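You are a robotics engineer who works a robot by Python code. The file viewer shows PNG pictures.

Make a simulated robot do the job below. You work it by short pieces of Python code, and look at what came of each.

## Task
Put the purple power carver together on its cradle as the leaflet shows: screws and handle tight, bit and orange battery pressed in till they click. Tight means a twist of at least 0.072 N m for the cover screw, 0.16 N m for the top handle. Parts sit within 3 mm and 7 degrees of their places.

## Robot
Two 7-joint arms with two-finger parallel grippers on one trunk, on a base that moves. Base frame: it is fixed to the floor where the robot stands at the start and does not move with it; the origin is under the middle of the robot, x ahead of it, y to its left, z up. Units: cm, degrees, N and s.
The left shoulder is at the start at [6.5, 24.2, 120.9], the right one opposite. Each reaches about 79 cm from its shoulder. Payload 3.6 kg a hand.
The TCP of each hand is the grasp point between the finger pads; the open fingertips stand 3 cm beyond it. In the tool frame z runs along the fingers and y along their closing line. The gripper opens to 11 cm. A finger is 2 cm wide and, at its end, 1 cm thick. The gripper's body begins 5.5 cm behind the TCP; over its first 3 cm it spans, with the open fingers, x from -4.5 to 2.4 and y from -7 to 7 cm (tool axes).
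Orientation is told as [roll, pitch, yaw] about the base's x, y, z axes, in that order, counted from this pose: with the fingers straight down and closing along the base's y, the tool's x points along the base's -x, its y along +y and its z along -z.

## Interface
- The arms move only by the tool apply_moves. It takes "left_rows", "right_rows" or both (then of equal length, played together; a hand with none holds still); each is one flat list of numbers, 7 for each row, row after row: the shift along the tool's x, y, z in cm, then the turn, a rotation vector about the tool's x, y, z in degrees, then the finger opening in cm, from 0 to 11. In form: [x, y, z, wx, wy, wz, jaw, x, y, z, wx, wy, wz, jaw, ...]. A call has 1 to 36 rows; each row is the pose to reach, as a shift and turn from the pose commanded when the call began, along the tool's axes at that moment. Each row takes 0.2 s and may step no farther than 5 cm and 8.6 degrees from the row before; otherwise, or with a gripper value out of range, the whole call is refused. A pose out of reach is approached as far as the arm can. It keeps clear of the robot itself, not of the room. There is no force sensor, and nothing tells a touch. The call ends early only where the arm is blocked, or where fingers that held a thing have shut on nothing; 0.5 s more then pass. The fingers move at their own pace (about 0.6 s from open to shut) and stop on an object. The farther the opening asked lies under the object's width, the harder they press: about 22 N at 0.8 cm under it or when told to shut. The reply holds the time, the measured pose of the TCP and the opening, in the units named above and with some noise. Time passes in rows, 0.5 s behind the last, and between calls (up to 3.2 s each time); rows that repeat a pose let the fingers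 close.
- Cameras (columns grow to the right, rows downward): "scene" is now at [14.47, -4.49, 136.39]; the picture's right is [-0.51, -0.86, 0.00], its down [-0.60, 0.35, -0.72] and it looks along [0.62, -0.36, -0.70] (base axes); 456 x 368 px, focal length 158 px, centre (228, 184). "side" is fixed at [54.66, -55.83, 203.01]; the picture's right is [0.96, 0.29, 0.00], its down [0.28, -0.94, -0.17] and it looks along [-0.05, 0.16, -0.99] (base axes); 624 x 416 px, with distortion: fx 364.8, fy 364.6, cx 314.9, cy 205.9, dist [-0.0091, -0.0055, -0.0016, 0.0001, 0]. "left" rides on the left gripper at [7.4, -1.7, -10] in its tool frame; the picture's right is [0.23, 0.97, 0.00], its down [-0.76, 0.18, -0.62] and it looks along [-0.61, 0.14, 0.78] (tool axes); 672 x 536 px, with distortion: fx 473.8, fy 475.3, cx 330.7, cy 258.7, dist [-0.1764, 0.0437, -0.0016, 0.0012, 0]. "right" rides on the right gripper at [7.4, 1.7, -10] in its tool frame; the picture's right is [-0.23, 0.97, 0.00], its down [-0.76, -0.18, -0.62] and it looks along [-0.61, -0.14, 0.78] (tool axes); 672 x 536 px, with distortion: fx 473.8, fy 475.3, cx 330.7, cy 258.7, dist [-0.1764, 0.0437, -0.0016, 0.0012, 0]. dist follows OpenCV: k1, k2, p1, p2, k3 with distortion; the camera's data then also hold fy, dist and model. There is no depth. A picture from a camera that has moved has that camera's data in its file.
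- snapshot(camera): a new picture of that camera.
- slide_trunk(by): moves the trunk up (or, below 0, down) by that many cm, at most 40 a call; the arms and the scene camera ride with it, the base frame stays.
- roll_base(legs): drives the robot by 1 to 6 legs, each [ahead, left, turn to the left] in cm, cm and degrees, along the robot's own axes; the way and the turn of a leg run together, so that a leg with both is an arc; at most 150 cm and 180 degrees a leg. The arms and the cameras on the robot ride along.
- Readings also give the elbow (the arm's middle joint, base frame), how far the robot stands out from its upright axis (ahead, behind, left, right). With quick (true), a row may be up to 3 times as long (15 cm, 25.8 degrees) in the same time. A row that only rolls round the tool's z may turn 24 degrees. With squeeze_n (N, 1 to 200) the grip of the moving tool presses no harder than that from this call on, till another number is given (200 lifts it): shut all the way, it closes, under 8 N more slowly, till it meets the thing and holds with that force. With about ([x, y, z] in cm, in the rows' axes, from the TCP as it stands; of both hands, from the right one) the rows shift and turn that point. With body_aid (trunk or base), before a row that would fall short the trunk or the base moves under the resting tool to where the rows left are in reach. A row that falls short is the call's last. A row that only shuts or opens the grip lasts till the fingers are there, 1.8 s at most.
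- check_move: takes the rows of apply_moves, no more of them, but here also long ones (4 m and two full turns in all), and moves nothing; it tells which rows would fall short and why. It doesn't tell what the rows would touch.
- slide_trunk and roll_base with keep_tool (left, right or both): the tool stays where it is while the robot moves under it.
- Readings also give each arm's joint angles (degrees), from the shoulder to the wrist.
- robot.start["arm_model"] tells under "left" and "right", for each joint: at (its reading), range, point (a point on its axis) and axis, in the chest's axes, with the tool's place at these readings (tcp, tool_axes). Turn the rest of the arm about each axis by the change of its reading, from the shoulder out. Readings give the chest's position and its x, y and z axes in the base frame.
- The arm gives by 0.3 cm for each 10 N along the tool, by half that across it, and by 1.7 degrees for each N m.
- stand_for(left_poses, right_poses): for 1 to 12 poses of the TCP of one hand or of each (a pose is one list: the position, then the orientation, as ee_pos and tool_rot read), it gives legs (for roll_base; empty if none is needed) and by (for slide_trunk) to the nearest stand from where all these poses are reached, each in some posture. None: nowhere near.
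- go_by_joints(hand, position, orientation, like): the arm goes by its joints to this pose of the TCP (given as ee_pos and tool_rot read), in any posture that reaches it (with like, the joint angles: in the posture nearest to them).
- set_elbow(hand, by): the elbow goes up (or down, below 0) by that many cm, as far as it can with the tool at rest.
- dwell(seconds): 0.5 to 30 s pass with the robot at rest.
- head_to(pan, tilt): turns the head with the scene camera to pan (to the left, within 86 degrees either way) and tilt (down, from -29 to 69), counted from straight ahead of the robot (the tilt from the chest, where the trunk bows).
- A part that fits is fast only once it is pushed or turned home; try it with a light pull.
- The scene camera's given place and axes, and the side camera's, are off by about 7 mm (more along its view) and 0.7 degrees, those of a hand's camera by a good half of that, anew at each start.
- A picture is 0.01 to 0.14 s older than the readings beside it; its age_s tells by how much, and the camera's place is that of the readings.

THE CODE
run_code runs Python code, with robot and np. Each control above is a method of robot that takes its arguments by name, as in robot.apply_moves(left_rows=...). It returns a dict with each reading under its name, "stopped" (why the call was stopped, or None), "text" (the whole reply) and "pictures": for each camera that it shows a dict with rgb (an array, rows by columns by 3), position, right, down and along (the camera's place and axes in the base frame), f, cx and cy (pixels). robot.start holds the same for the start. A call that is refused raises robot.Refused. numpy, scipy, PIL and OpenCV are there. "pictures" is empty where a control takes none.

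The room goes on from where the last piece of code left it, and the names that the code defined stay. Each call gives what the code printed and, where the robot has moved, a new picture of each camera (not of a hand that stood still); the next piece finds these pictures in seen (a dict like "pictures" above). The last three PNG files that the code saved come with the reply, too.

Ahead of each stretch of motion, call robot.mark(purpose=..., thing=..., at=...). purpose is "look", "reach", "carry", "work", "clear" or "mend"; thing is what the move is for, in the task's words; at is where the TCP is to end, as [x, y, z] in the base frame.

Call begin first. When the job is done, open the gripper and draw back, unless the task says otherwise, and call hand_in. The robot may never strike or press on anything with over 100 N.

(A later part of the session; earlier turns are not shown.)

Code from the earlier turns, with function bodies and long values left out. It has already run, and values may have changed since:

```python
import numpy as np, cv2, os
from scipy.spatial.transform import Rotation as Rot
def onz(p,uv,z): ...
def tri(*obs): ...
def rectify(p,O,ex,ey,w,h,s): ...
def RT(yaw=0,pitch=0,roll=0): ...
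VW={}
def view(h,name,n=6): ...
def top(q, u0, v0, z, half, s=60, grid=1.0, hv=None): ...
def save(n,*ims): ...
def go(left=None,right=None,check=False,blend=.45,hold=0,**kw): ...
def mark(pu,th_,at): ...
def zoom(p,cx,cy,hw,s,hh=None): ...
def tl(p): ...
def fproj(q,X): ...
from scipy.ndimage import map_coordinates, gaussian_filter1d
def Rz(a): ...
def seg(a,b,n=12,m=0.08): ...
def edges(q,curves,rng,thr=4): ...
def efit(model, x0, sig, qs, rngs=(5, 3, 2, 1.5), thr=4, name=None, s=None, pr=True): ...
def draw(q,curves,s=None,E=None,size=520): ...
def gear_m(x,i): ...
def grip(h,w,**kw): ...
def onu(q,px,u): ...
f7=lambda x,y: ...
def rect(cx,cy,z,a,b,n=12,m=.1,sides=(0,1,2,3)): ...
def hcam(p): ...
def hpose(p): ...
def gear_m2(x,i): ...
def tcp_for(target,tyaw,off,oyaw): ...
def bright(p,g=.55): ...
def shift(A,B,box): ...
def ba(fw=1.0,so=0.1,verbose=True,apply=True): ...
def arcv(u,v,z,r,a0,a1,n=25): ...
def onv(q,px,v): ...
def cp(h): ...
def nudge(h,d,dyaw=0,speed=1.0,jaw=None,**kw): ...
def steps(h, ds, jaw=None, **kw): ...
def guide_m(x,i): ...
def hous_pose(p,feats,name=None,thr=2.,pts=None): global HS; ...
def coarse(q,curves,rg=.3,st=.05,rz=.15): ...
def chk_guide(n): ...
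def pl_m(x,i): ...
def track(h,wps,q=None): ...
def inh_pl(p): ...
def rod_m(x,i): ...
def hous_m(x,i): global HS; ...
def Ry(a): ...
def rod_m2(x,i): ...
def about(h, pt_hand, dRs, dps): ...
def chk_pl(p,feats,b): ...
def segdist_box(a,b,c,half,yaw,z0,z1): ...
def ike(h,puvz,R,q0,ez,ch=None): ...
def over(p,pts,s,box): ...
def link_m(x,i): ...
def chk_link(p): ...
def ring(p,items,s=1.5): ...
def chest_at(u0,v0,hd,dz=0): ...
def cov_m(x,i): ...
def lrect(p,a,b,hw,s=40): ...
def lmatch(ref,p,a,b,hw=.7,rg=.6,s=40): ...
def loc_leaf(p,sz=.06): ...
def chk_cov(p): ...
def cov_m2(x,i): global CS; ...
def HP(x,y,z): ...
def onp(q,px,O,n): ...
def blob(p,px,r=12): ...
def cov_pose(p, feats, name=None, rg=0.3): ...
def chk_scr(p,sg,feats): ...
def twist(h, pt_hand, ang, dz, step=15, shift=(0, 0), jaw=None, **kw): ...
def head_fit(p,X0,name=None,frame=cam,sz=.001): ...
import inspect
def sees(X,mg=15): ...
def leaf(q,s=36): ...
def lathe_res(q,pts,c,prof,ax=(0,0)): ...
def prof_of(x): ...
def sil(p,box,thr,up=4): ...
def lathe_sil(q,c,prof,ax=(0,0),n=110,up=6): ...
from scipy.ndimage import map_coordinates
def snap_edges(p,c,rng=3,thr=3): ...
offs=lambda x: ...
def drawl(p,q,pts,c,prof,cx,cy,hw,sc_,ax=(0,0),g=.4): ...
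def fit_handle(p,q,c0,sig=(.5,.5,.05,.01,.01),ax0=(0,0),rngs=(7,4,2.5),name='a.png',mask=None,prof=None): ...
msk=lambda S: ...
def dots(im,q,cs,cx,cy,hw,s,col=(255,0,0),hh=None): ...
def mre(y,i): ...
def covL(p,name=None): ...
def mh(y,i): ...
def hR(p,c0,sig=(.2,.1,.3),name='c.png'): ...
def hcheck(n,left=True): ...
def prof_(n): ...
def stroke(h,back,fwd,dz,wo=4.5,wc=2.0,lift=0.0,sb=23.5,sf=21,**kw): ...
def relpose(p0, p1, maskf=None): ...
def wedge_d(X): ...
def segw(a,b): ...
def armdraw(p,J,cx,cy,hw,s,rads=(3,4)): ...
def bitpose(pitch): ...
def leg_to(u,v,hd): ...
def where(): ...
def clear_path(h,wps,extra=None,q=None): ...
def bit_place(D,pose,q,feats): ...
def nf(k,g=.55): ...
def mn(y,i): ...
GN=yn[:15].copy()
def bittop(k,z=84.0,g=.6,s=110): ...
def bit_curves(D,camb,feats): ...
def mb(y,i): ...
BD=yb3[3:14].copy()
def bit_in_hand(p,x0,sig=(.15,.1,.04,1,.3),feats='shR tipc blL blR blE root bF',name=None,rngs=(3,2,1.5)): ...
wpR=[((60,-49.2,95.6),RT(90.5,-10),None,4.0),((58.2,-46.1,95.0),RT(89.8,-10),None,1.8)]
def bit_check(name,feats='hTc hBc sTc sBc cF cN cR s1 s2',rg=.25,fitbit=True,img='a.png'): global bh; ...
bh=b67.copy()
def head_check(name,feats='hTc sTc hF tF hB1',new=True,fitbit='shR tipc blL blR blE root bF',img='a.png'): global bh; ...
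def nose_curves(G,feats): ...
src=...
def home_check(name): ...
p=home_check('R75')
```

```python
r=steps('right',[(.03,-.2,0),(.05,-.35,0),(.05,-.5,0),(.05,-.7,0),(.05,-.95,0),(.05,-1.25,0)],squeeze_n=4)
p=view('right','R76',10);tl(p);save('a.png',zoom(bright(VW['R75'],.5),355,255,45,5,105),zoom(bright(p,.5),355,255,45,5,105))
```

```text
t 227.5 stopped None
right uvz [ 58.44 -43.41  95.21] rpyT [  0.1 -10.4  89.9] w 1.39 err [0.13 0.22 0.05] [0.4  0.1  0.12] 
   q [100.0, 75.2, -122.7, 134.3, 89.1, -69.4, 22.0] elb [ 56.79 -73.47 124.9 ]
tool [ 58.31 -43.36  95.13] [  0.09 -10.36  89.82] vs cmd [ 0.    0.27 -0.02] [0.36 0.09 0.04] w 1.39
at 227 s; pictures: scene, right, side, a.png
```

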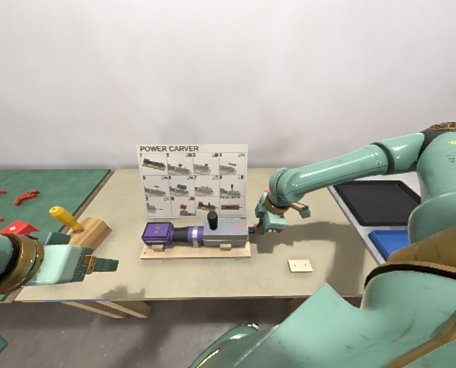

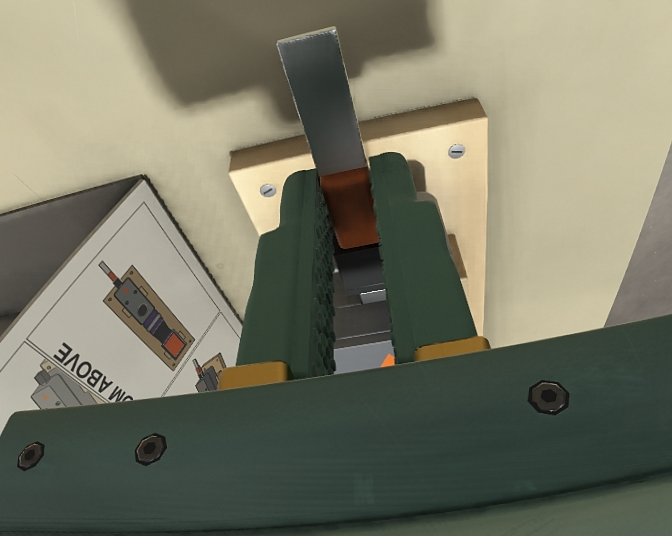

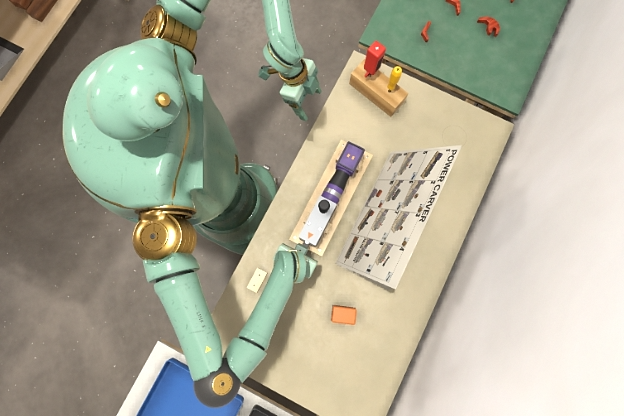

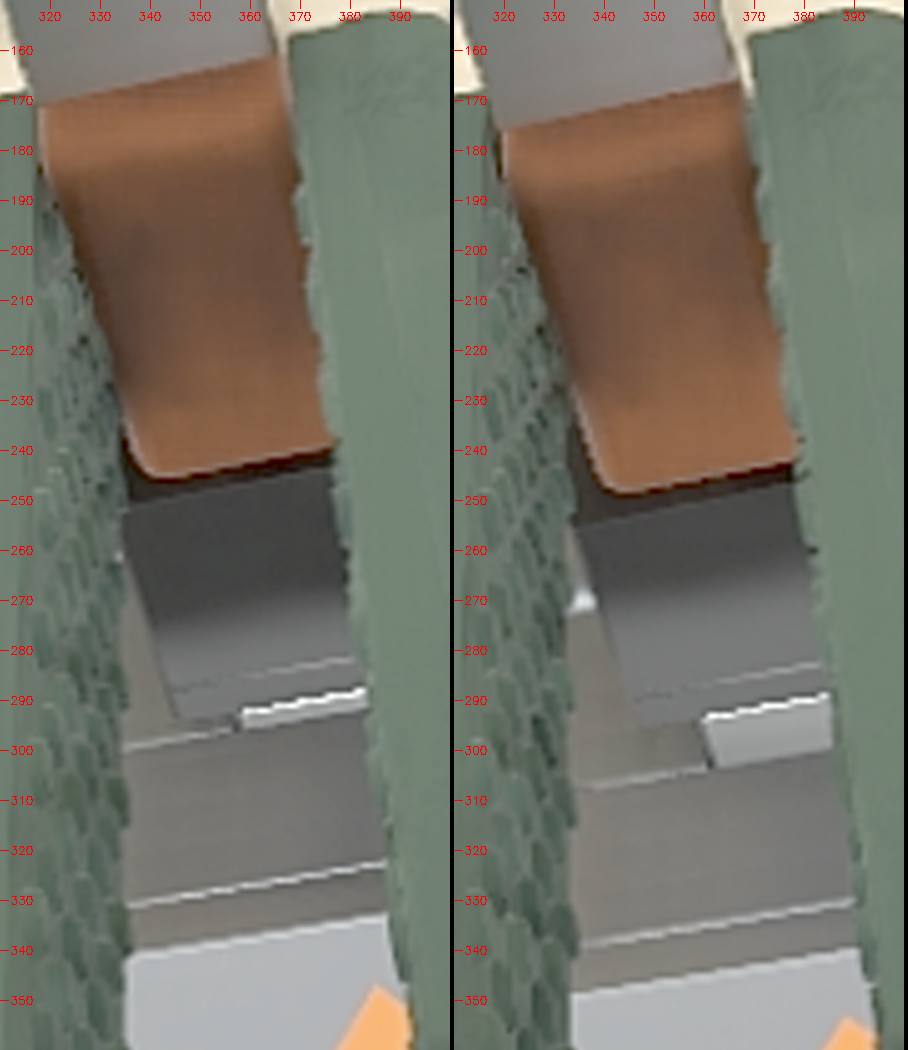

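```python
def head_pos(name,z0):
    q=nf(name)
    m=lambda y,i:[c+y for c in nose_curves(GN,'cF1 cF2 cN cR1 s1 s2')]
    y=efit(m,coarse(q,m(np.zeros(3),0),rg=.25,rz=.225),[.2]*3,[q],rngs=(2.5,2,1.5),thr=2,pr=False)
    # brightness profile along the top of the head, in cm from the first face pose
    vs=np.arange(-.6,4.2,.02);g=cv2.cvtColor(q['rgb'],cv2.COLOR_RGB2GRAY).astype(np.float32)
    pr=np.mean([map_coordinates(g,fproj(q,np.c_[0*vs+GN[0]+du,GN[1]+vs,0*vs+GN[2]+GN[4]]+y).T[::-1],order=3) for du in np.linspace(-.05,.4,8)],0)
    d=np.gradient(gaussian_filter1d(pr,2),.02);k=[i for i in range(1,len(d)-1) if abs(d[i])>=max(abs(d[i-1]),abs(d[i+1])) and abs(d[i])>100]
    print(name,[(round(float(vs[i]),2),int(d[i])) for i in k])
for k in('R69','R70','R73','R75','R76'): head_pos(k,0)
r=steps('right',[(0,.2,0),(0,.4,0)])
p=view('right','R77',10);tl(p);head_pos('R77',0)
```

```text
R69 [(-0.48, 516), (-0.06, 611), (1.8, 143), (1.92, -136), (2.2, 686), (2.32, -250), (2.82, -260)]
R70 [(-0.58, -224), (-0.46, 503), (-0.04, 650), (1.82, 114), (1.94, -114), (2.2, 693), (2.32, -228), (2.82, -323)]
R73 [(-0.18, -901), (0.18, 611), (2.04, 116), (2.16, -132), (2.42, 578), (2.56, -225), (2.8, -330)]
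R75 [(0.14, -734), (0.3, 272), (2.18, 167), (2.28, -146), (2.46, -108), (2.56, 1064), (2.66, -529), (2.8, -567)]
R76 [(-0.28, -686), (-0.08, 225), (0.84, 105), (1.76, 171), (1.86, -170), (2.14, 999), (2.24, -500), (2.8, -363)]
t 228.3 stopped None
right uvz [ 58.53 -43.38  95.21] rpyT [  0.2 -10.1  89.8] w 1.38 err [ 0.22 -0.15  0.05] [0.1  0.2  0.03] 
   q [99.9, 74.5, -122.6, 134.1, 89.1, -69.5, 22.6] elb [ 56.89 -73.   124.88]
tool [ 58.55 -43.27  95.12] [  0.04 -10.07  89.81] vs cmd [ 0.24 -0.04 -0.04] [0.07 0.04 0.01] w 1.38
R77 [(-0.2, -780), (-0.02, 284), (0.92, 111), (1.84, 151), (1.92, -154), (2.22, 1060), (2.32, -559), (2.8, -351)]
at 228 s; pictures: scene, side
```

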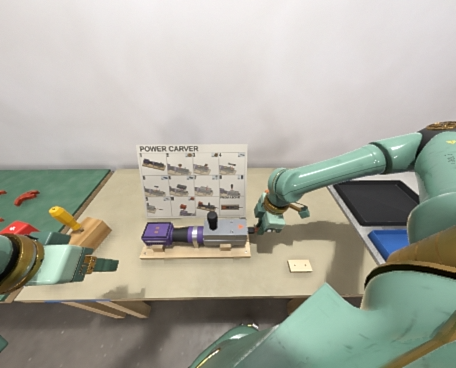

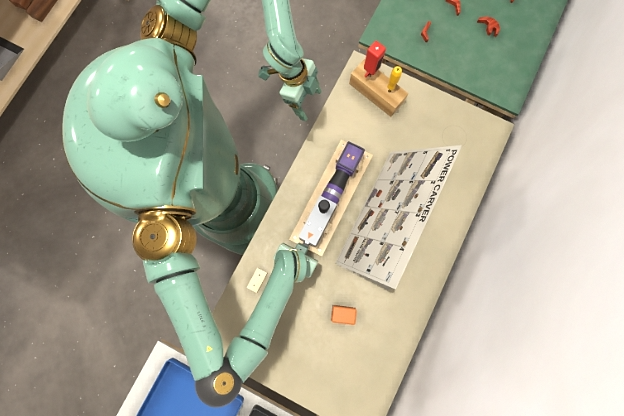

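```python
pl=view('left','L45',10)
save('a.png',zoom(bright(VW['R62'],.5),158,110,105,4),zoom(bright(VW['R7'],.5),85,320,70,6))
save('b.png',zoom(bright(VW['L20'],.5),222,165,100,4),zoom(bright(VW['L45'],.5),245,175,66,6))
save('c.png',top(nf('L20'),58.3,-5,93,5.5,70),top(nf('L22'),58.3,-5,93,5.5,70))
```

```text
at 228 s; pictures: a.png, b.png, c.png
```

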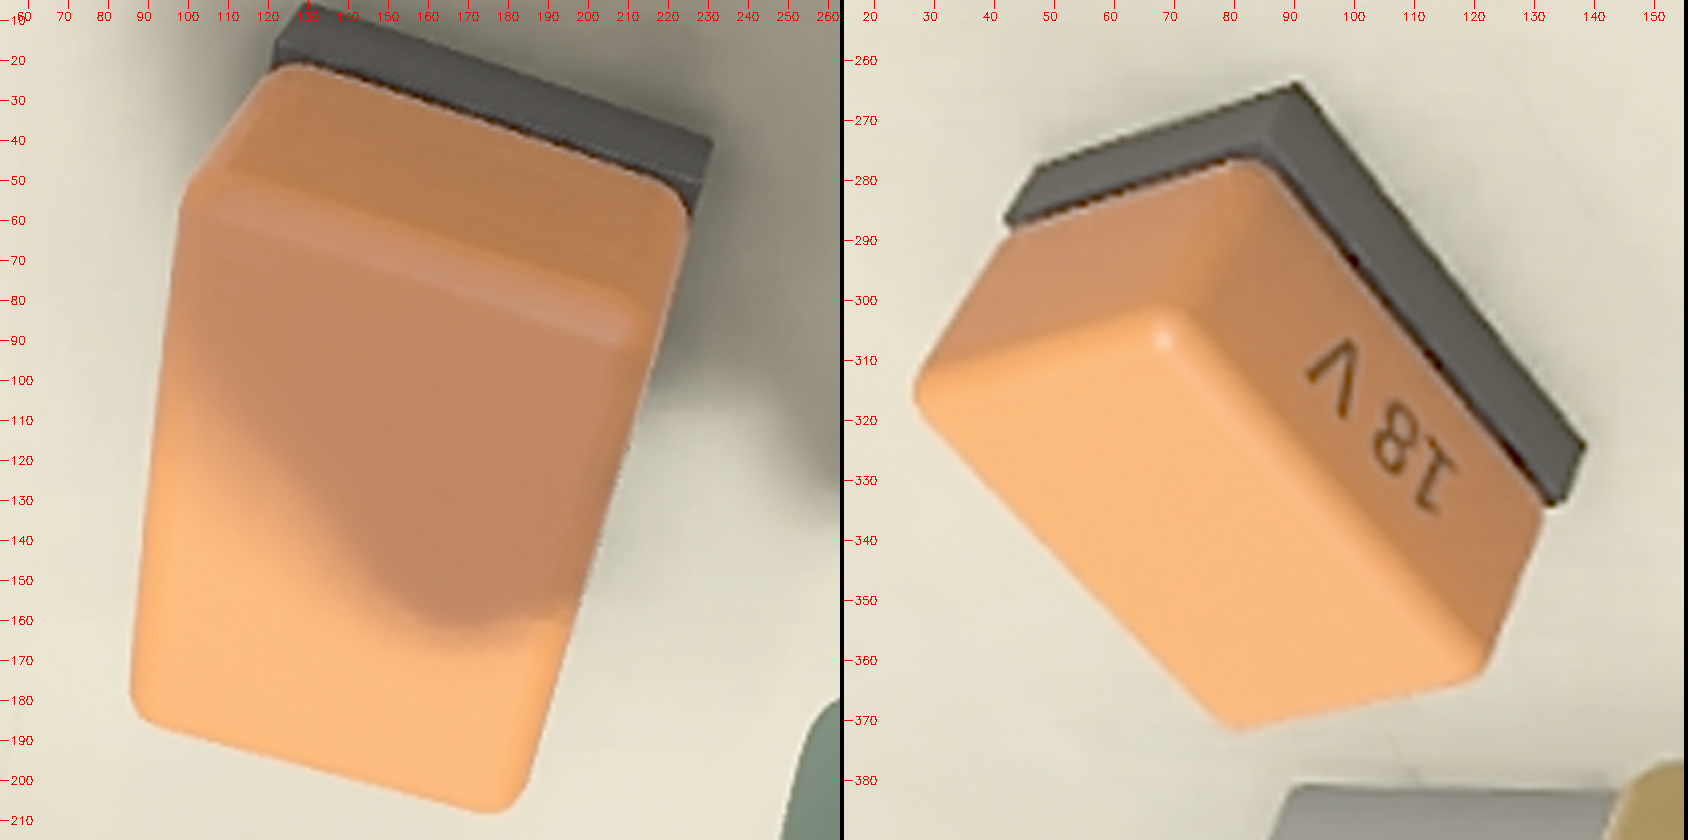

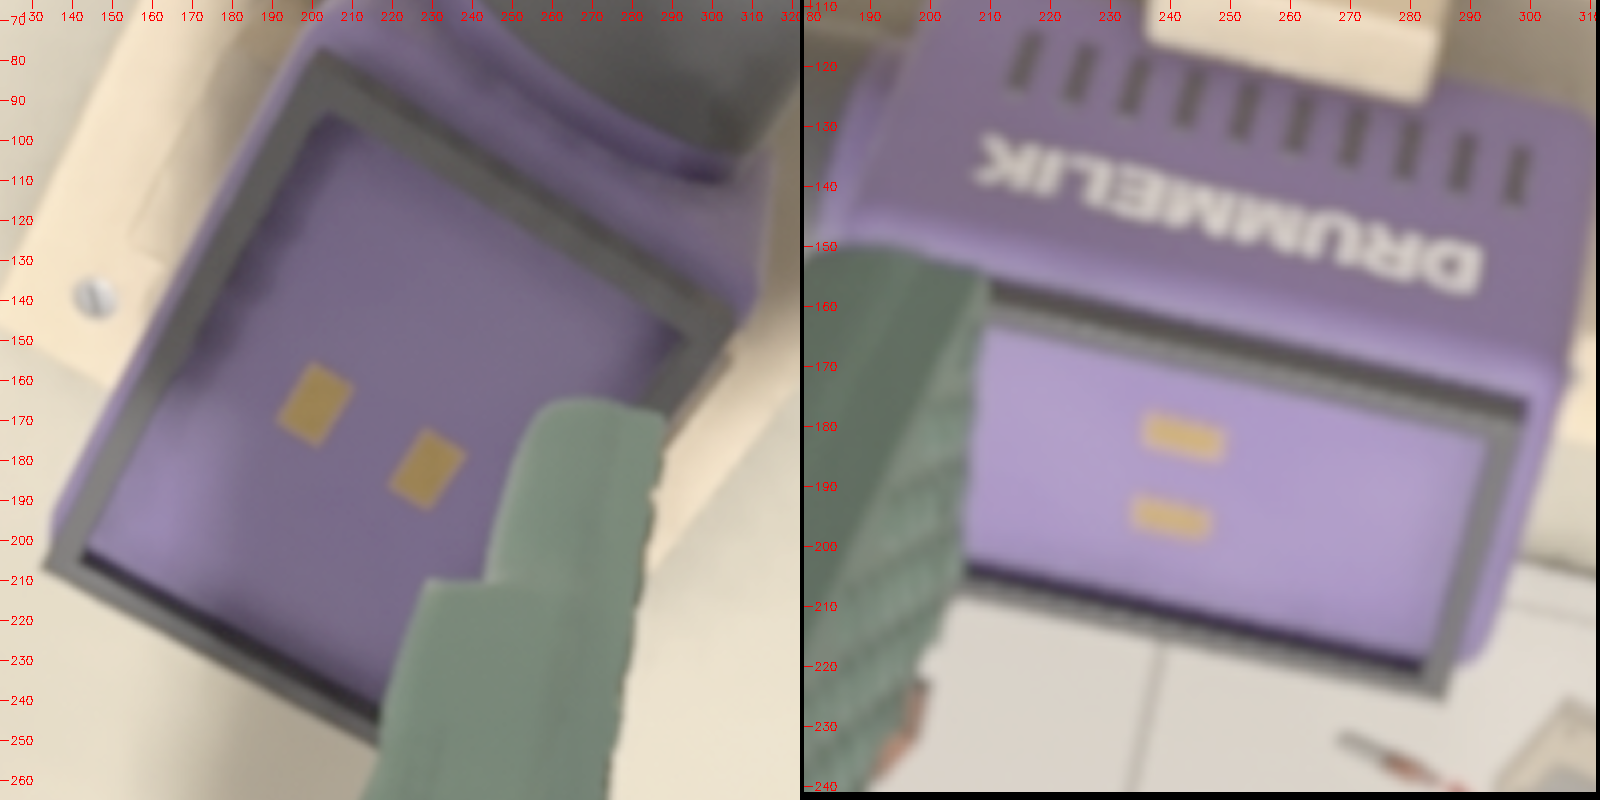

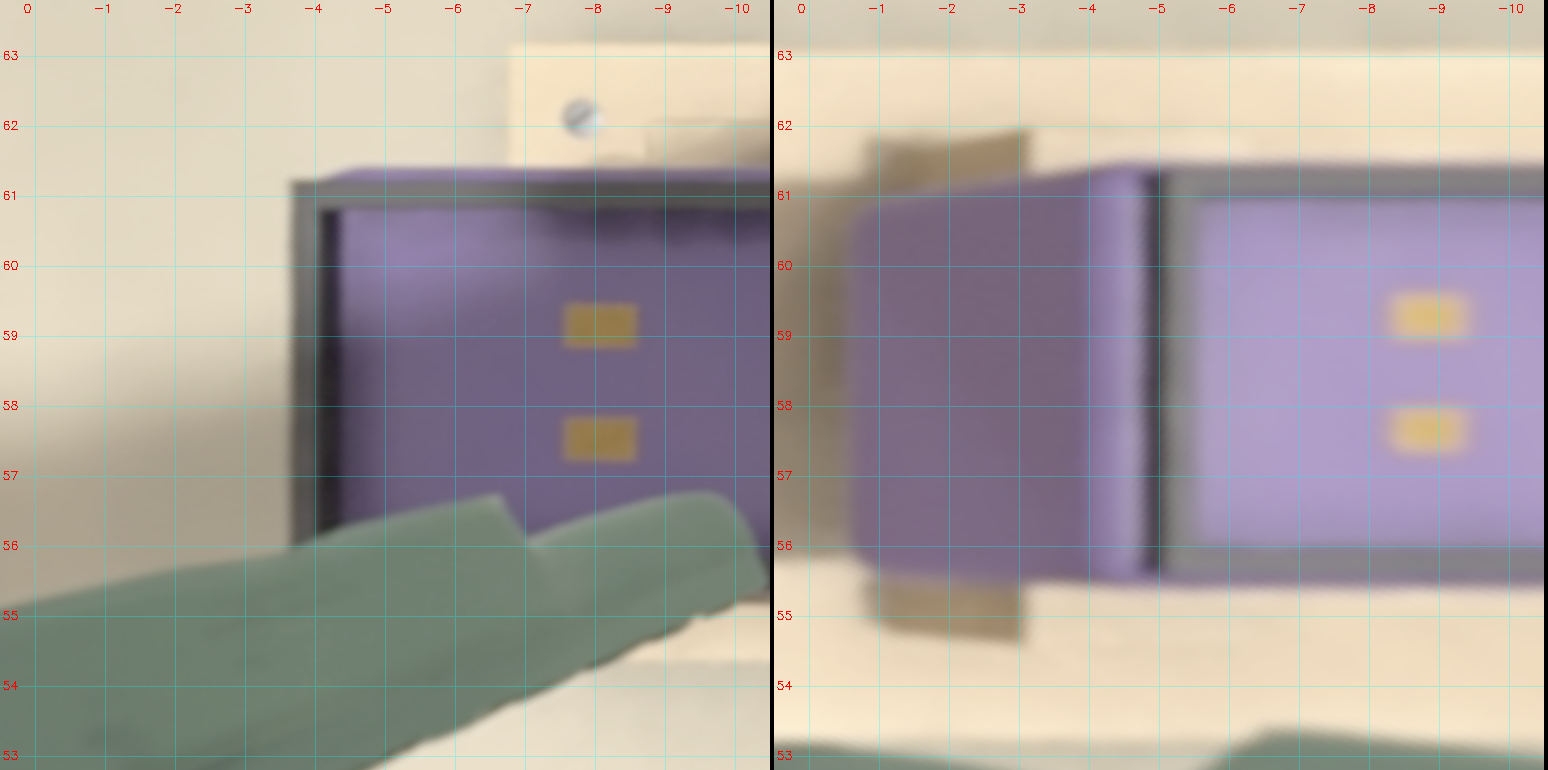

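```python
def dock_curves(K,feats):
    u,v,zt,zf,a,b,w=K[:7];F={}
    # N: near (-u), F: far (+u), H: head end (-v), T: tail end (+v); o outer top, i inner top, f inner foot, g outer foot
    for n,e,z in(('o',w,zt),('i',0,zt),('f',0,zf),('g',w,zf)):
        A,B=a+e,b+e
        F[n+'N']=((u-B,v-A,z),(u-B,v+A,z));F[n+'F']=((u+B,v-A,z),(u+B,v+A,z));F[n+'H']=((u-B,v-A,z),(u+B,v-A,z));F[n+'T']=((u-B,v+A,z),(u+B,v+A,z))
    out=[]
    for k in feats.split():
        if k=='c':
            for s in(-.8,.8): out+=rect(u+s,v,zf+.02,.3,.5,5,.2)
        else:
            t0,t1=(.06,.94) if ':' not in k else map(float,k.split(':')[1:]);P,Q=map(np.array,F[k[:2]]);out.append(seg(P+(Q-P)*t0,P+(Q-P)*t1,max(5,int(24*(t1-t0))),0))
    return out
KS=['L20','L22','L45'];qs=[nf(k,.6) for k in KS]
FD=['c oT:.3:.95 iT:.3:.95 fT:.3:.95 iH gH oF:.05:.85 iF:.55:.9','c iT gT iH iN iF oN oF','c gN:.15:.95 oN:.15:.95 iN:.15:.95 fF:.1:.95 iF:.1:.95 oF:.12:.95 iT oT']
def md(y,i): return [c+y[7:].reshape(-1,3)[i] for c in dock_curves(y,FD[i])]
y0=np.r_[58.38,-8.35,93.8,93.4,3.55,2.45,.4,np.zeros(9)]
for i in range(3): y0[7+3*i:10+3*i]=coarse(qs[i],md(y0,i),rg=.3,rz=.001)
print(y0[7:])
yd=efit(md,y0,[.3,.3,.3,.3,.2,.2,.05]+[.12]*9,qs,rngs=(2.5,2,1.5),thr=1.5,name='a.png',s=3);DK=yd[:7].copy()
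def bat_curves(B,camb,feats):
    a,b,h,hb,rc,a2,b2=B;F={}
    for n,z in(('b',0),('m',hb)):
        F[n+'R']=((-a,-b,z),(-a,b,z));F[n+'Fr']=((a,-b,z),(a,b,z));F[n+'L']=((-a,b,z),(a,b,z));F[n+'Rt']=((-a,-b,z),(a,-b,z))
    def tang(c2,cam2,dirn):
        d=c2-cam2;d/=np.linalg.norm(d);n=np.array([-d[1],d[0]]);n*=np.sign(n@np.array(dirn,float));return c2+rc*n
    t=tang(np.array([a2-rc,h-rc]),camb[[0,2]],(1,1));F['tFr']=((t[0],-b2+rc,t[1]),(t[0],b2-rc,t[1]))
    for k,s in(('tL',1),('tRt',-1)):
        t=tang(np.array([s*(b2-rc),h-rc]),camb[[1,2]],(s,.5));F[k]=((-a2+rc,t[0],t[1]),(a2-rc,t[0],t[1]))
    for k,sx,sy in(('RL',-1,1),('RR',-1,-1),('FL',1,1),('FR',1,-1)):
        t=tang(np.array([sx*(a2-rc),sy*(b2-rc)]),camb[:2],(sx,sy));F['v'+k]=((t[0],t[1],hb+.4),(t[0],t[1],h-rc));F['w'+k]=((sx*a,sy*b,.1),(sx*a,sy*b,hb-.1))
    out=[]
    for k in feats.split():
        t0,t1=(.06,.94) if ':' not in k else map(float,k.split(':')[1:]);P,Q=map(np.array,F[k.split(':')[0]]);out.append(seg(P+(Q-P)*t0,P+(Q-P)*t1,max(5,int(3.5*np.linalg.norm(Q-P)*(t1-t0))),0))
    return out
def bat_place(B,pose,q,feats):
    Rb=Rz(pose[3])
    if len(pose)>4: Rb=Rb@Rot.from_rotvec(np.radians([pose[4],pose[5],0])).as_matrix()
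    o=np.array(pose[:3]);return [c@Rb.T+o for c in bat_curves(B,(q['position']-o)@Rb,feats)]
q7=nf('R7');cs=[onz(q7,x,84) for x in((47,277.5),(90.3,263.3),(138.5,324))];print(cs,np.linalg.norm(cs[0]-cs[1]),np.linalg.norm(cs[2]-cs[1]))
c=(cs[0]+cs[2])/2;d=cs[2]-cs[1];yw=np.degrees(np.arctan2(d[1],d[0]));print(c,yw,tri((q7,(80,371)),(nf('R62'),(87,184))))
```

```text
[-0.    0.05 -0.    0.05  0.1  -0.    0.15  0.15 -0.  ]
fit [58.371, -8.398, 93.826, 93.41, 3.628, 2.424, 0.41, -0.013, 0.11, -0.071, 0.082, 0.048, 0.095, 0.129, 0.135, -0.022] 
  +- [0.073, 0.071, 0.089, 0.089, 0.012, 0.01, 0.007, 0.075, 0.086, 0.074, 0.072, 0.097, 0.082, 0.092, 0.071, 0.078] med px 0.18 n 528
[array([ 75.76, -56.16,  84.  ]), array([ 74.13, -51.75,  84.  ]), array([ 80.84, -49.36,  84.  ])] 4.696666312994782 7.126201996503301
[ 78.3  -52.76  84.  ] 19.67291254910928 (array([ 82.32, -53.7 ,  88.23]), array([0.02, 0.02]))
at 228 s; pictures: a.png
```

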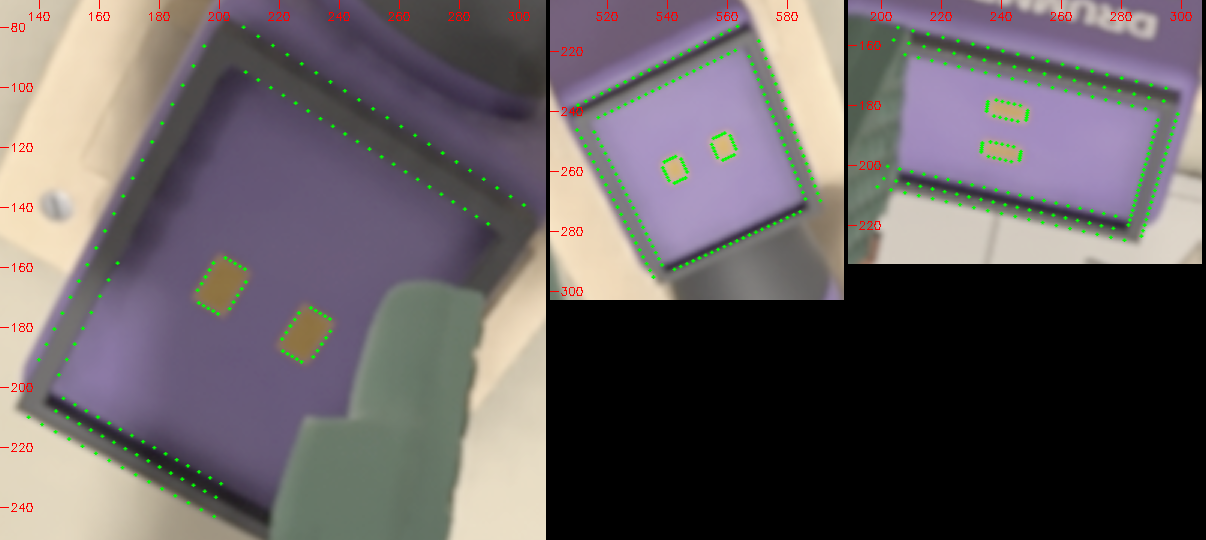

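```python
KS=['R62','R7','R21','L6'];qs=[nf(k,.7) for k in KS]
FB=['bR tFr tL tRt vRR','bR bL tFr tRt vRR vFL wRR wFL','bR tFr tL vRL','bL:.1:.9 vFL tFr wFL wRL']
def mba(y,i): return bat_place(y[3:10],np.r_[np.r_[y[:2],84]+y[10:].reshape(-1,3)[i],y[2]],qs[i],FB[i])
y0=np.r_[78.3,-52.76,19.8,3.55,2.35,4.3,1.0,.35,3.55,2.35,np.zeros(12)]
for i in range(4): y0[10+3*i:13+3*i]=coarse(qs[i],mba(y0,i),rg=.3,rz=.001)
print(y0[10:])
ya=efit(mba,y0,[.3,.3,2,.1,.1,.3,.01,.1,.1,.1]+[.12]*12,qs,rngs=(3,2,1.5),thr=2,name='a.png',s=3);BB=ya[3:10].copy()
RBt=RT(ya[2])
wpR=[(cp('right')+[.3,-.8,3.5],None,4.0,3.0),((68,-51,98.5),RT(52,-4),6.5),((ya[0]-.1,ya[1],94.5),RBt,7.2),((ya[0]-.1,ya[1],92.5),RBt,7.2,2.5)]
clear_path('right',wpR);go(right=wpR,check=True)
```

```text
[-0.   -0.05 -0.   -0.   -0.   -0.    0.05 -0.1  -0.    0.25 -0.15 -0.  ]
Traceback (most recent call last):
  File "code166", line 7, in <module>
    ya=efit(mba,y0,[.3,.3,2,.1,.1,.3,.01,.1,.1,.1]+[.12]*12,qs,rngs=(3,2,1.5),thr=2,name='a.png',s=3);BB=ya[3:10].copy()
  File "code16", line 32, in efit
    so=least_squares(f,x,loss=rho,f_scale=max(1,rng/2),x_scale=np.minimum(sig,1));x=so.x
  File "code16", line 28, in f
    r=[(((fproj(q,np.concatenate(model(y,i)))-EE[i][0])*EE[i][1]).sum(1))[EE[i][2]]/.6 for i,q in enumerate(qs)]
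          ~~~~~~~~~~~~~~~~~~~~~~~~~~~~~~~~~~~^~~~~~~~~
ValueError: operands could not be broadcast together with shapes (127,2) (71,2)
at 228 s; pictures: none, as the robot has not moved
```

```python
exec(inspect.getsource(bat_curves).replace("max(5,int(3.5*np.linalg.norm(Q-P)*(t1-t0)))","(5 if k[0]=='w' else 9 if k[0]=='v' else max(5,int(20*(t1-t0))))"))
ya=efit(mba,y0,[.3,.3,2,.1,.1,.3,.01,.1,.1,.1]+[.12]*12,qs,rngs=(3,2,1.5),thr=2,name='a.png',s=3);BB=ya[3:10].copy()
RBt=RT(ya[2])
wpR=[(cp('right')+[.3,-.8,3.5],None,4.0,3.0),((68,-51,98.5),RT(52,-4),6.5),((ya[0]-.1,ya[1],94.5),RBt,7.2),((ya[0]-.1,ya[1],92.5),RBt,7.2,2.5)]
clear_path('right',wpR);go(right=wpR,check=True)
```

```text
fit [78.29, -52.763, 19.957, 3.56, 2.358, 4.525, 1.0, 0.424, 3.548, 2.371, -0.002, -0.03, -0.064, 0.02, 0.016, -0.016, 0.059, -0.156, -0.005, 0.221, -0.129, 0.041] 
  +- [0.069, 0.062, 0.112, 0.013, 0.021, 0.027, 0.01, 0.065, 0.025, 0.01, 0.064, 0.063, 0.052, 0.071, 0.069, 0.063, 0.064, 0.068, 0.077, 0.079, 0.072, 0.069] med px 0.09 n 305
[ 58.4 -43.5  96.1] e0.0 [101, 76, -122, 135, 91, -71, 22] elb z 125 body 11.5 cam 23.6 wrist 21.1 forearm 22.3 maxu 64.2 
[ 58.8 -44.1  98.1] e0.0 [104, 78, -120, 136, 97, -75, 20] elb z 126 body 12.2 cam 24.4 wrist 21.9 forearm 23.1 maxu 64.6 
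[ 60.3 -45.3  98.6] e0.0 [105, 80, -119, 134, 99, -78, 24] elb z 126 body 11.6 cam 24.9 wrist 21.4 forearm 22.6 maxu 66.3 
[ 62.2 -46.7  98.6] e0.0 [105, 82, -119, 131, 101, -79, 28] elb z 126 body 11.0 cam 24.8 wrist 20.4 forearm 21.6 maxu 68.3 
[ 64.1 -48.1  98.6] e0.0 [106, 82, -119, 127, 102, -81, 32] elb z 126 body 11.0 cam 24.7 wrist 19.5 forearm 20.7 maxu 70.3 
[ 66.  -49.4  98.4] e0.0 [106, 82, -119, 124, 104, -82, 36] elb z 126 body 11.4 cam 24.2 wrist 18.4 forearm 19.6 maxu 72.1 
[ 68.  -50.4  98.1] e0.0 [106, 81, -119, 119, 105, -82, 40] elb z 126 body 11.1 cam 23.3 wrist 17.1 forearm 18.3 maxu 73.9 
[ 70.3 -51.2  97.5] e0.0 [105, 80, -119, 113, 106, -81, 43] elb z 126 body 10.0 cam 21.9 wrist 15.5 forearm 16.7 maxu 76.0 
[ 72.6 -51.8  96.7] e0.0 [104, 77, -119, 107, 108, -80, 46] elb z 126 body 8.9 cam 20.1 wrist 13.7 forearm 14.9 maxu 78.1 
[ 75.  -52.2  95.7] e0.0 [103, 73, -120, 99, 110, -78, 48] elb z 126 body 7.4 cam 18.0 wrist 12.0 forearm 13.2 maxu 80.1 
[ 77.5 -52.6  94.8] e0.0 [101, 70, -120, 91, 113, -77, 50] elb z 126 body 6.5 cam 15.8 wrist 10.5 forearm 11.7 maxu 82.4 
[ 78.2 -52.8  93.3] e0.0 [99, 68, -121, 88, 114, -74, 50] elb z 125 body 6.6 cam 14.8 wrist 9.9 forearm 11.1 maxu 83.1 
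[ 78.2 -52.8  92.5] e0.0 [98, 67, -121, 87, 113, -73, 49] elb z 125 body 6.6 cam 14.6 wrist 9.7 forearm 10.9 maxu 83.1 
13 rows: every row is in reach
at 228 s; pictures: scene, side, a.png
```

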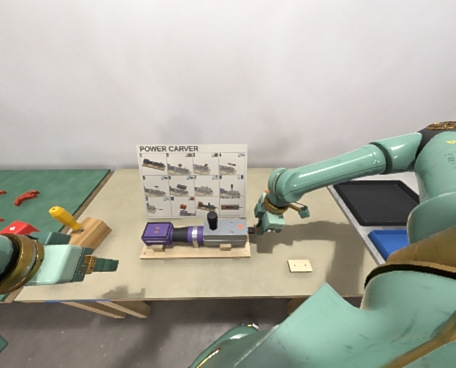

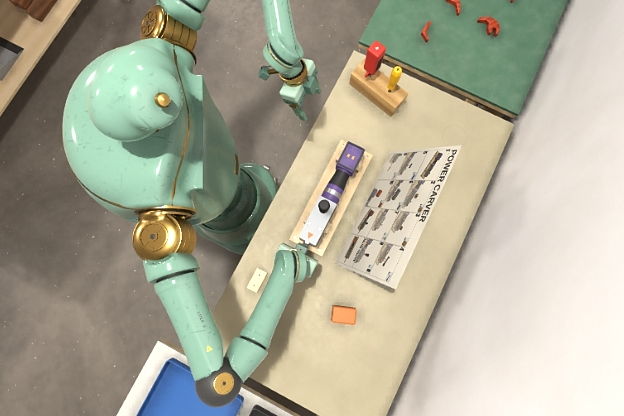

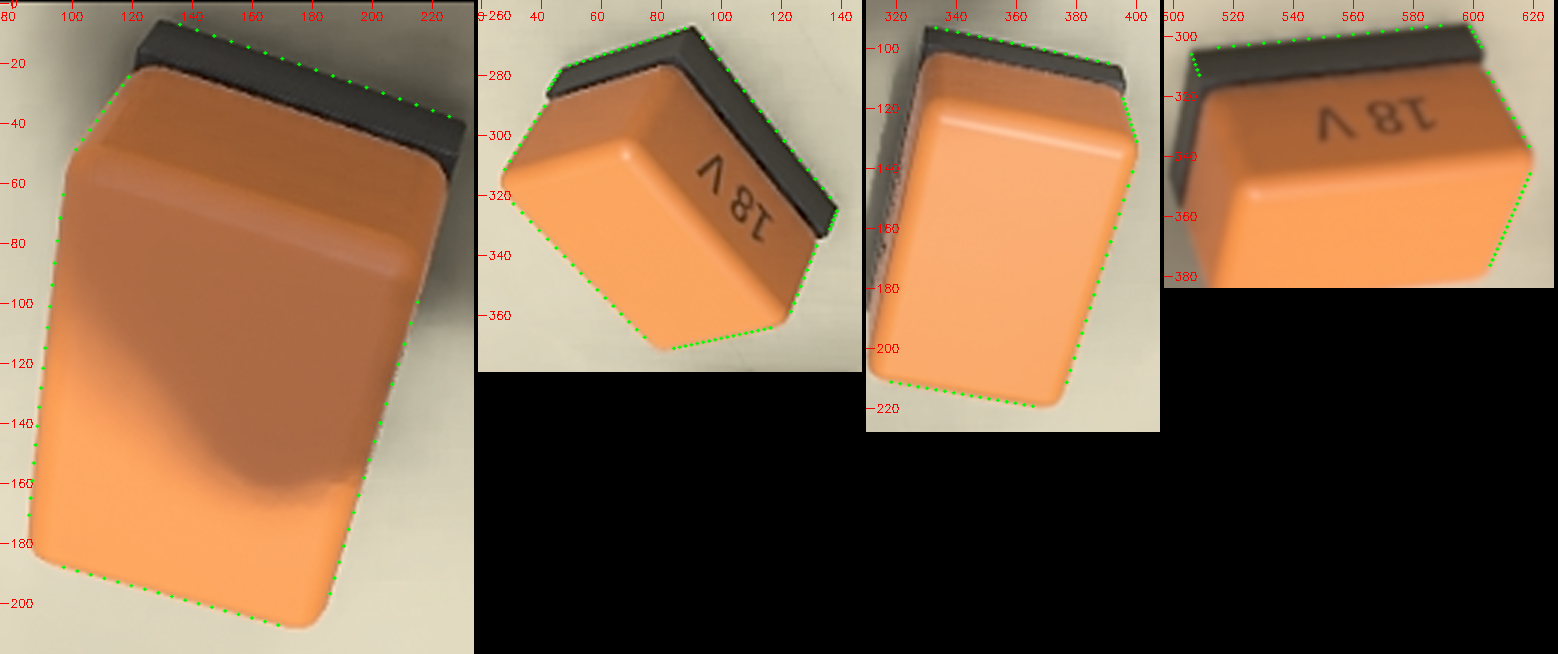

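```python
mark('clear','bit',cp('right')+[.3,-.8,3.5])
r=steps('right',[(0,.08,0),(0,.08,0,0,4.0)],squeeze_n=200)
p=view('right','R78',10);tl(p);head_pos('R78',0)
q=nf('R78');m=lambda y,i:[c+y for c in nose_curves(GN,'cF1 cF2 cN cR1 s1 s2')];y=efit(m,coarse(q,m(np.zeros(3),0),rg=.25,rz=.225),[.2]*3,[q],rngs=(2.5,2,1.5),thr=2,pr=False)
q=nf('R78',.75);mm=lambda x,i:bit_place(BD,np.r_[GN[:3]+y+x[:3],x[3:]],q,'blL blR blE root bF bL bR')
x0=np.array([0,0.08,0,90,0.]);x0[:3]+=coarse(q,mm(x0,0),rg=.2,rz=.001);xb=efit(mm,x0,[.1,.1,.03,2,3],[q],rngs=(3,2,1.5),thr=2,name='b.png',s=3)
save('a.png',zoom(bright(p,.5),360,255,55,5,95))
```

```text
t 229.0 stopped None
right uvz [ 58.47 -43.14  95.05] rpyT [  0.2 -10.1  89.8] w 3.98 err [ 0.16  0.01 -0.11] [0.1  0.2  0.03] 
   q [99.8, 74.2, -122.6, 133.9, 89.1, -69.4, 22.7] elb [ 56.97 -73.2  124.61]
tool [ 58.42 -43.1   95.17] [  0.06 -10.12  89.8 ] vs cmd [0.11 0.05 0.02] [0.12 0.06 0.01] w 3.98
R78 [(-0.02, -790), (0.18, 223), (1.18, 115), (2.06, 175), (2.16, -184), (2.46, 1056), (2.56, -599), (2.96, -360)]
fit [0.214, 0.202, 0.031, 89.975, -2.482] 
  +- [0.011, 0.029, 0.021, 0.153, 0.515] med px 0.43 n 88
at 229 s; pictures: scene, right, side, b.png, a.png
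```

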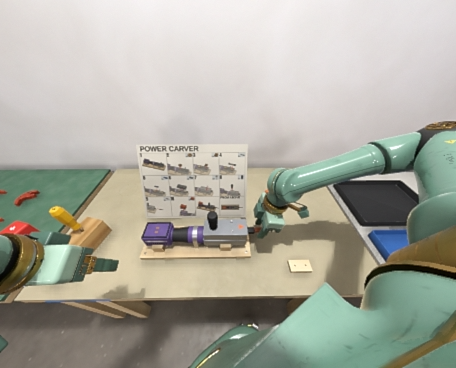

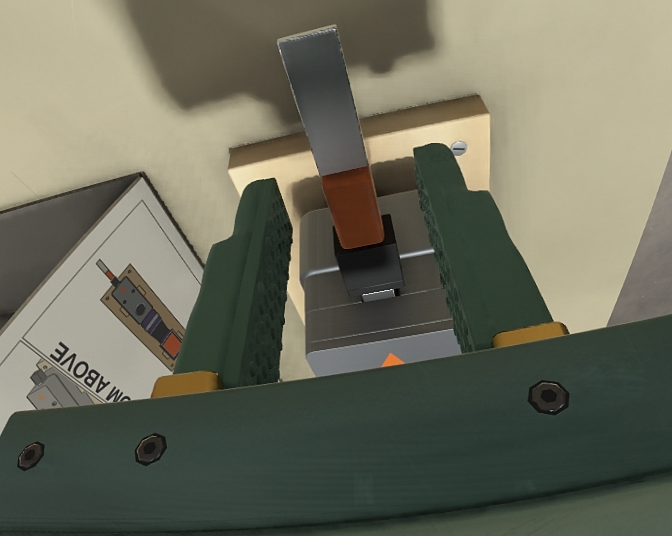

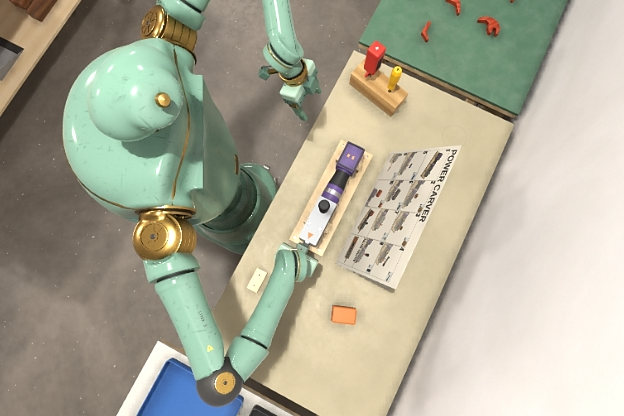

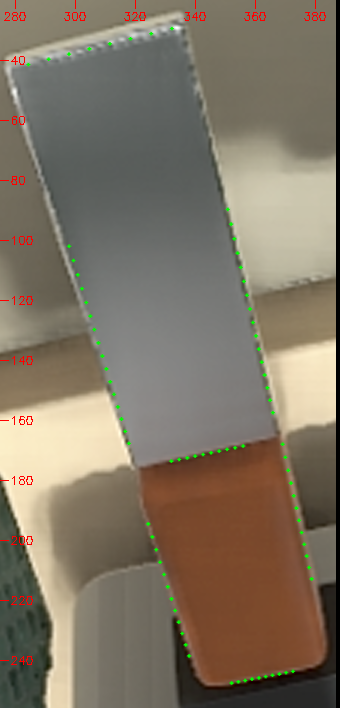

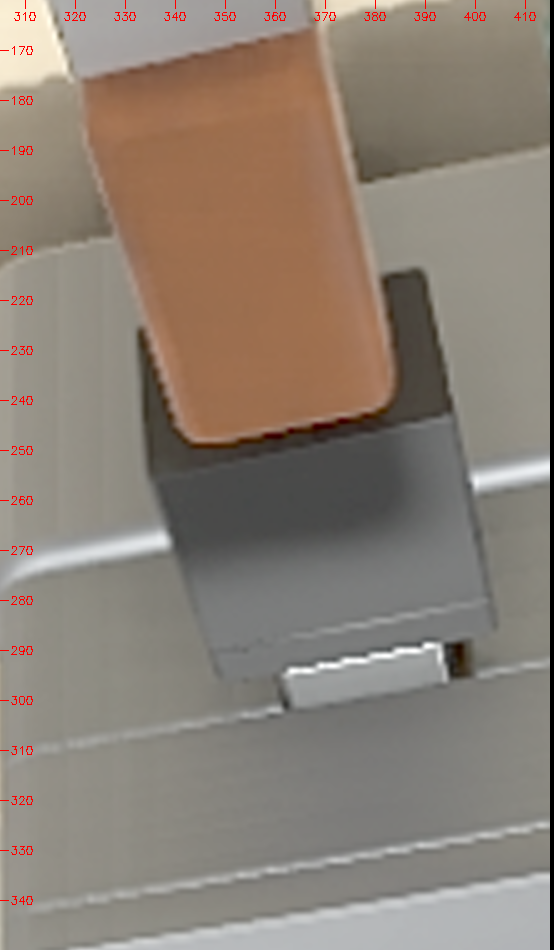

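```python
def crad(q,name=None):
    cu,cv_,cz,cw=GN[7:11]
    m=lambda y,i:[c+y for c in [seg((cu-cw+.3,cv_,cz),(cu-2.2,cv_,cz),14,0),seg((cu+2.5,cv_,cz),(cu+cw-.2,cv_,cz),14,0),seg((cu-cw,cv_+.2,cz),(cu-cw,cv_+4,cz),14,0),seg((cu+cw,cv_+.2,cz),(cu+cw,cv_+1.6,cz),8,0)]+nose_curves(GN,'s1')]
    return efit(m,coarse(q,m(np.zeros(3),0),rg=.25,rz=.225),[.2]*3,[q],rngs=(2.5,2,1.5),thr=2,name=name,s=2.5)
q=nf('R78');y=crad(q,'b.png')
mh_=lambda z,i:[c+y+z for c in nose_curves(GN,'hT hN hF tN tF')]
z=efit(mh_,np.array([.1,.1,0])+coarse(q,mh_(np.array([.1,.1,0]),0),rg=.1,rz=.001),[.2,.3,.02],[q],rngs=(2.5,2,1.5),thr=2,name='c.png',s=6)
q2=nf('R78',.75);mm=lambda x,i:bit_place(BD,np.r_[GN[:3]+y+x[:3],x[3:]],q2,'blL blR root bF bL bR')
x0=np.array([z[0],z[1],0,90,0.]);xb=efit(mm,x0,[.1,.1,.03,2,.5],[q2],rngs=(3,2,1.5),thr=2)
q['position']=q['position']-y
save('a.png',top(q,58.3,-42.5,GN[2]+.2,3.2,110,hv=6.5),rectify(q,np.array([58.32+3.6,-38.1,95.2]),np.array([-1.,0,0]),np.array([0,0,-1.]),7.2,6.4,110))
```

```text
fit [-0.036, -0.056, 0.204] 
  +- [0.006, 0.015, 0.019] med px 0.1 n 70
fit [0.058, 0.08, -0.002] 
  +- [0.006, 0.023, 0.019] med px 0.31 n 43
fit [0.088, 0.091, 0.04, 90.529, -0.567] 
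  +- [0.008, 0.025, 0.023, 0.126, 0.321] med px 0.26 n 81
at 229 s; pictures: b.png, c.png
```

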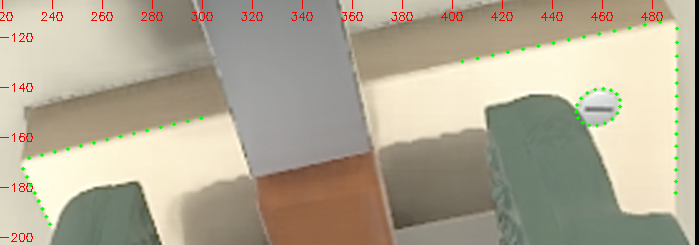

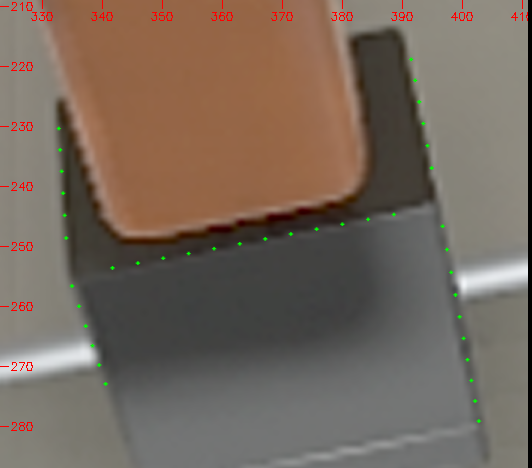

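```python
mark('reach','orange battery',(ya[0],ya[1],88.4))
wpR=[(cp('right')+[.0,-.6,4.0],None,4.4,3.0),((68,-51,98.5),RT(52,-4),6.5),((ya[0]-.1,ya[1],94.8),RBt,7.2),((ya[0]-.1,ya[1],92.5),RBt,7.2,2.5)]
r=go(right=wpR)
p=view('right','R79',8);tl(p);q=nf('R79',.7)
FBh='bR tFr tL tRt vRR vRL'
mm=lambda x,i:bat_place(BB,x,q,FBh);x0=np.r_[ya[:2],84,ya[2]];x0[:3]+=coarse(q,mm(x0,0),rg=.3,rz=.001)
xa=efit(mm,x0,[.2,.2,.1,1],[q],rngs=(3,2,1.5),thr=2,name='a.png',s=3);t,H=hpose(p);print('in hand',(xa[:3]-t)@H)
```

```text
t 232.1 stopped None
right uvz [ 78.33 -52.89  92.48] rpyT [ 0.2 -0.2 20. ] w 7.17 err [ 0.14 -0.13 -0.02] [ 0.26 -0.12  0.04] 
   q [98.5, 67.4, -121.5, 87.2, 113.1, -72.3, 48.9] elb [ 59.57 -70.25 124.9 ]
tool [ 78.24 -52.86  92.4 ] [ 0.15 -0.22 19.98] vs cmd [ 0.05 -0.09 -0.1 ] [ 0.22 -0.16  0.02] w 7.17
fit [78.302, -52.851, 83.995, 20.403] 
  +- [0.007, 0.005, 0.019, 0.151] med px 0.39 n 90
in hand [ 0.03 -0.04 -8.41]
at 232 s; pictures: scene, right, side, a.png
```

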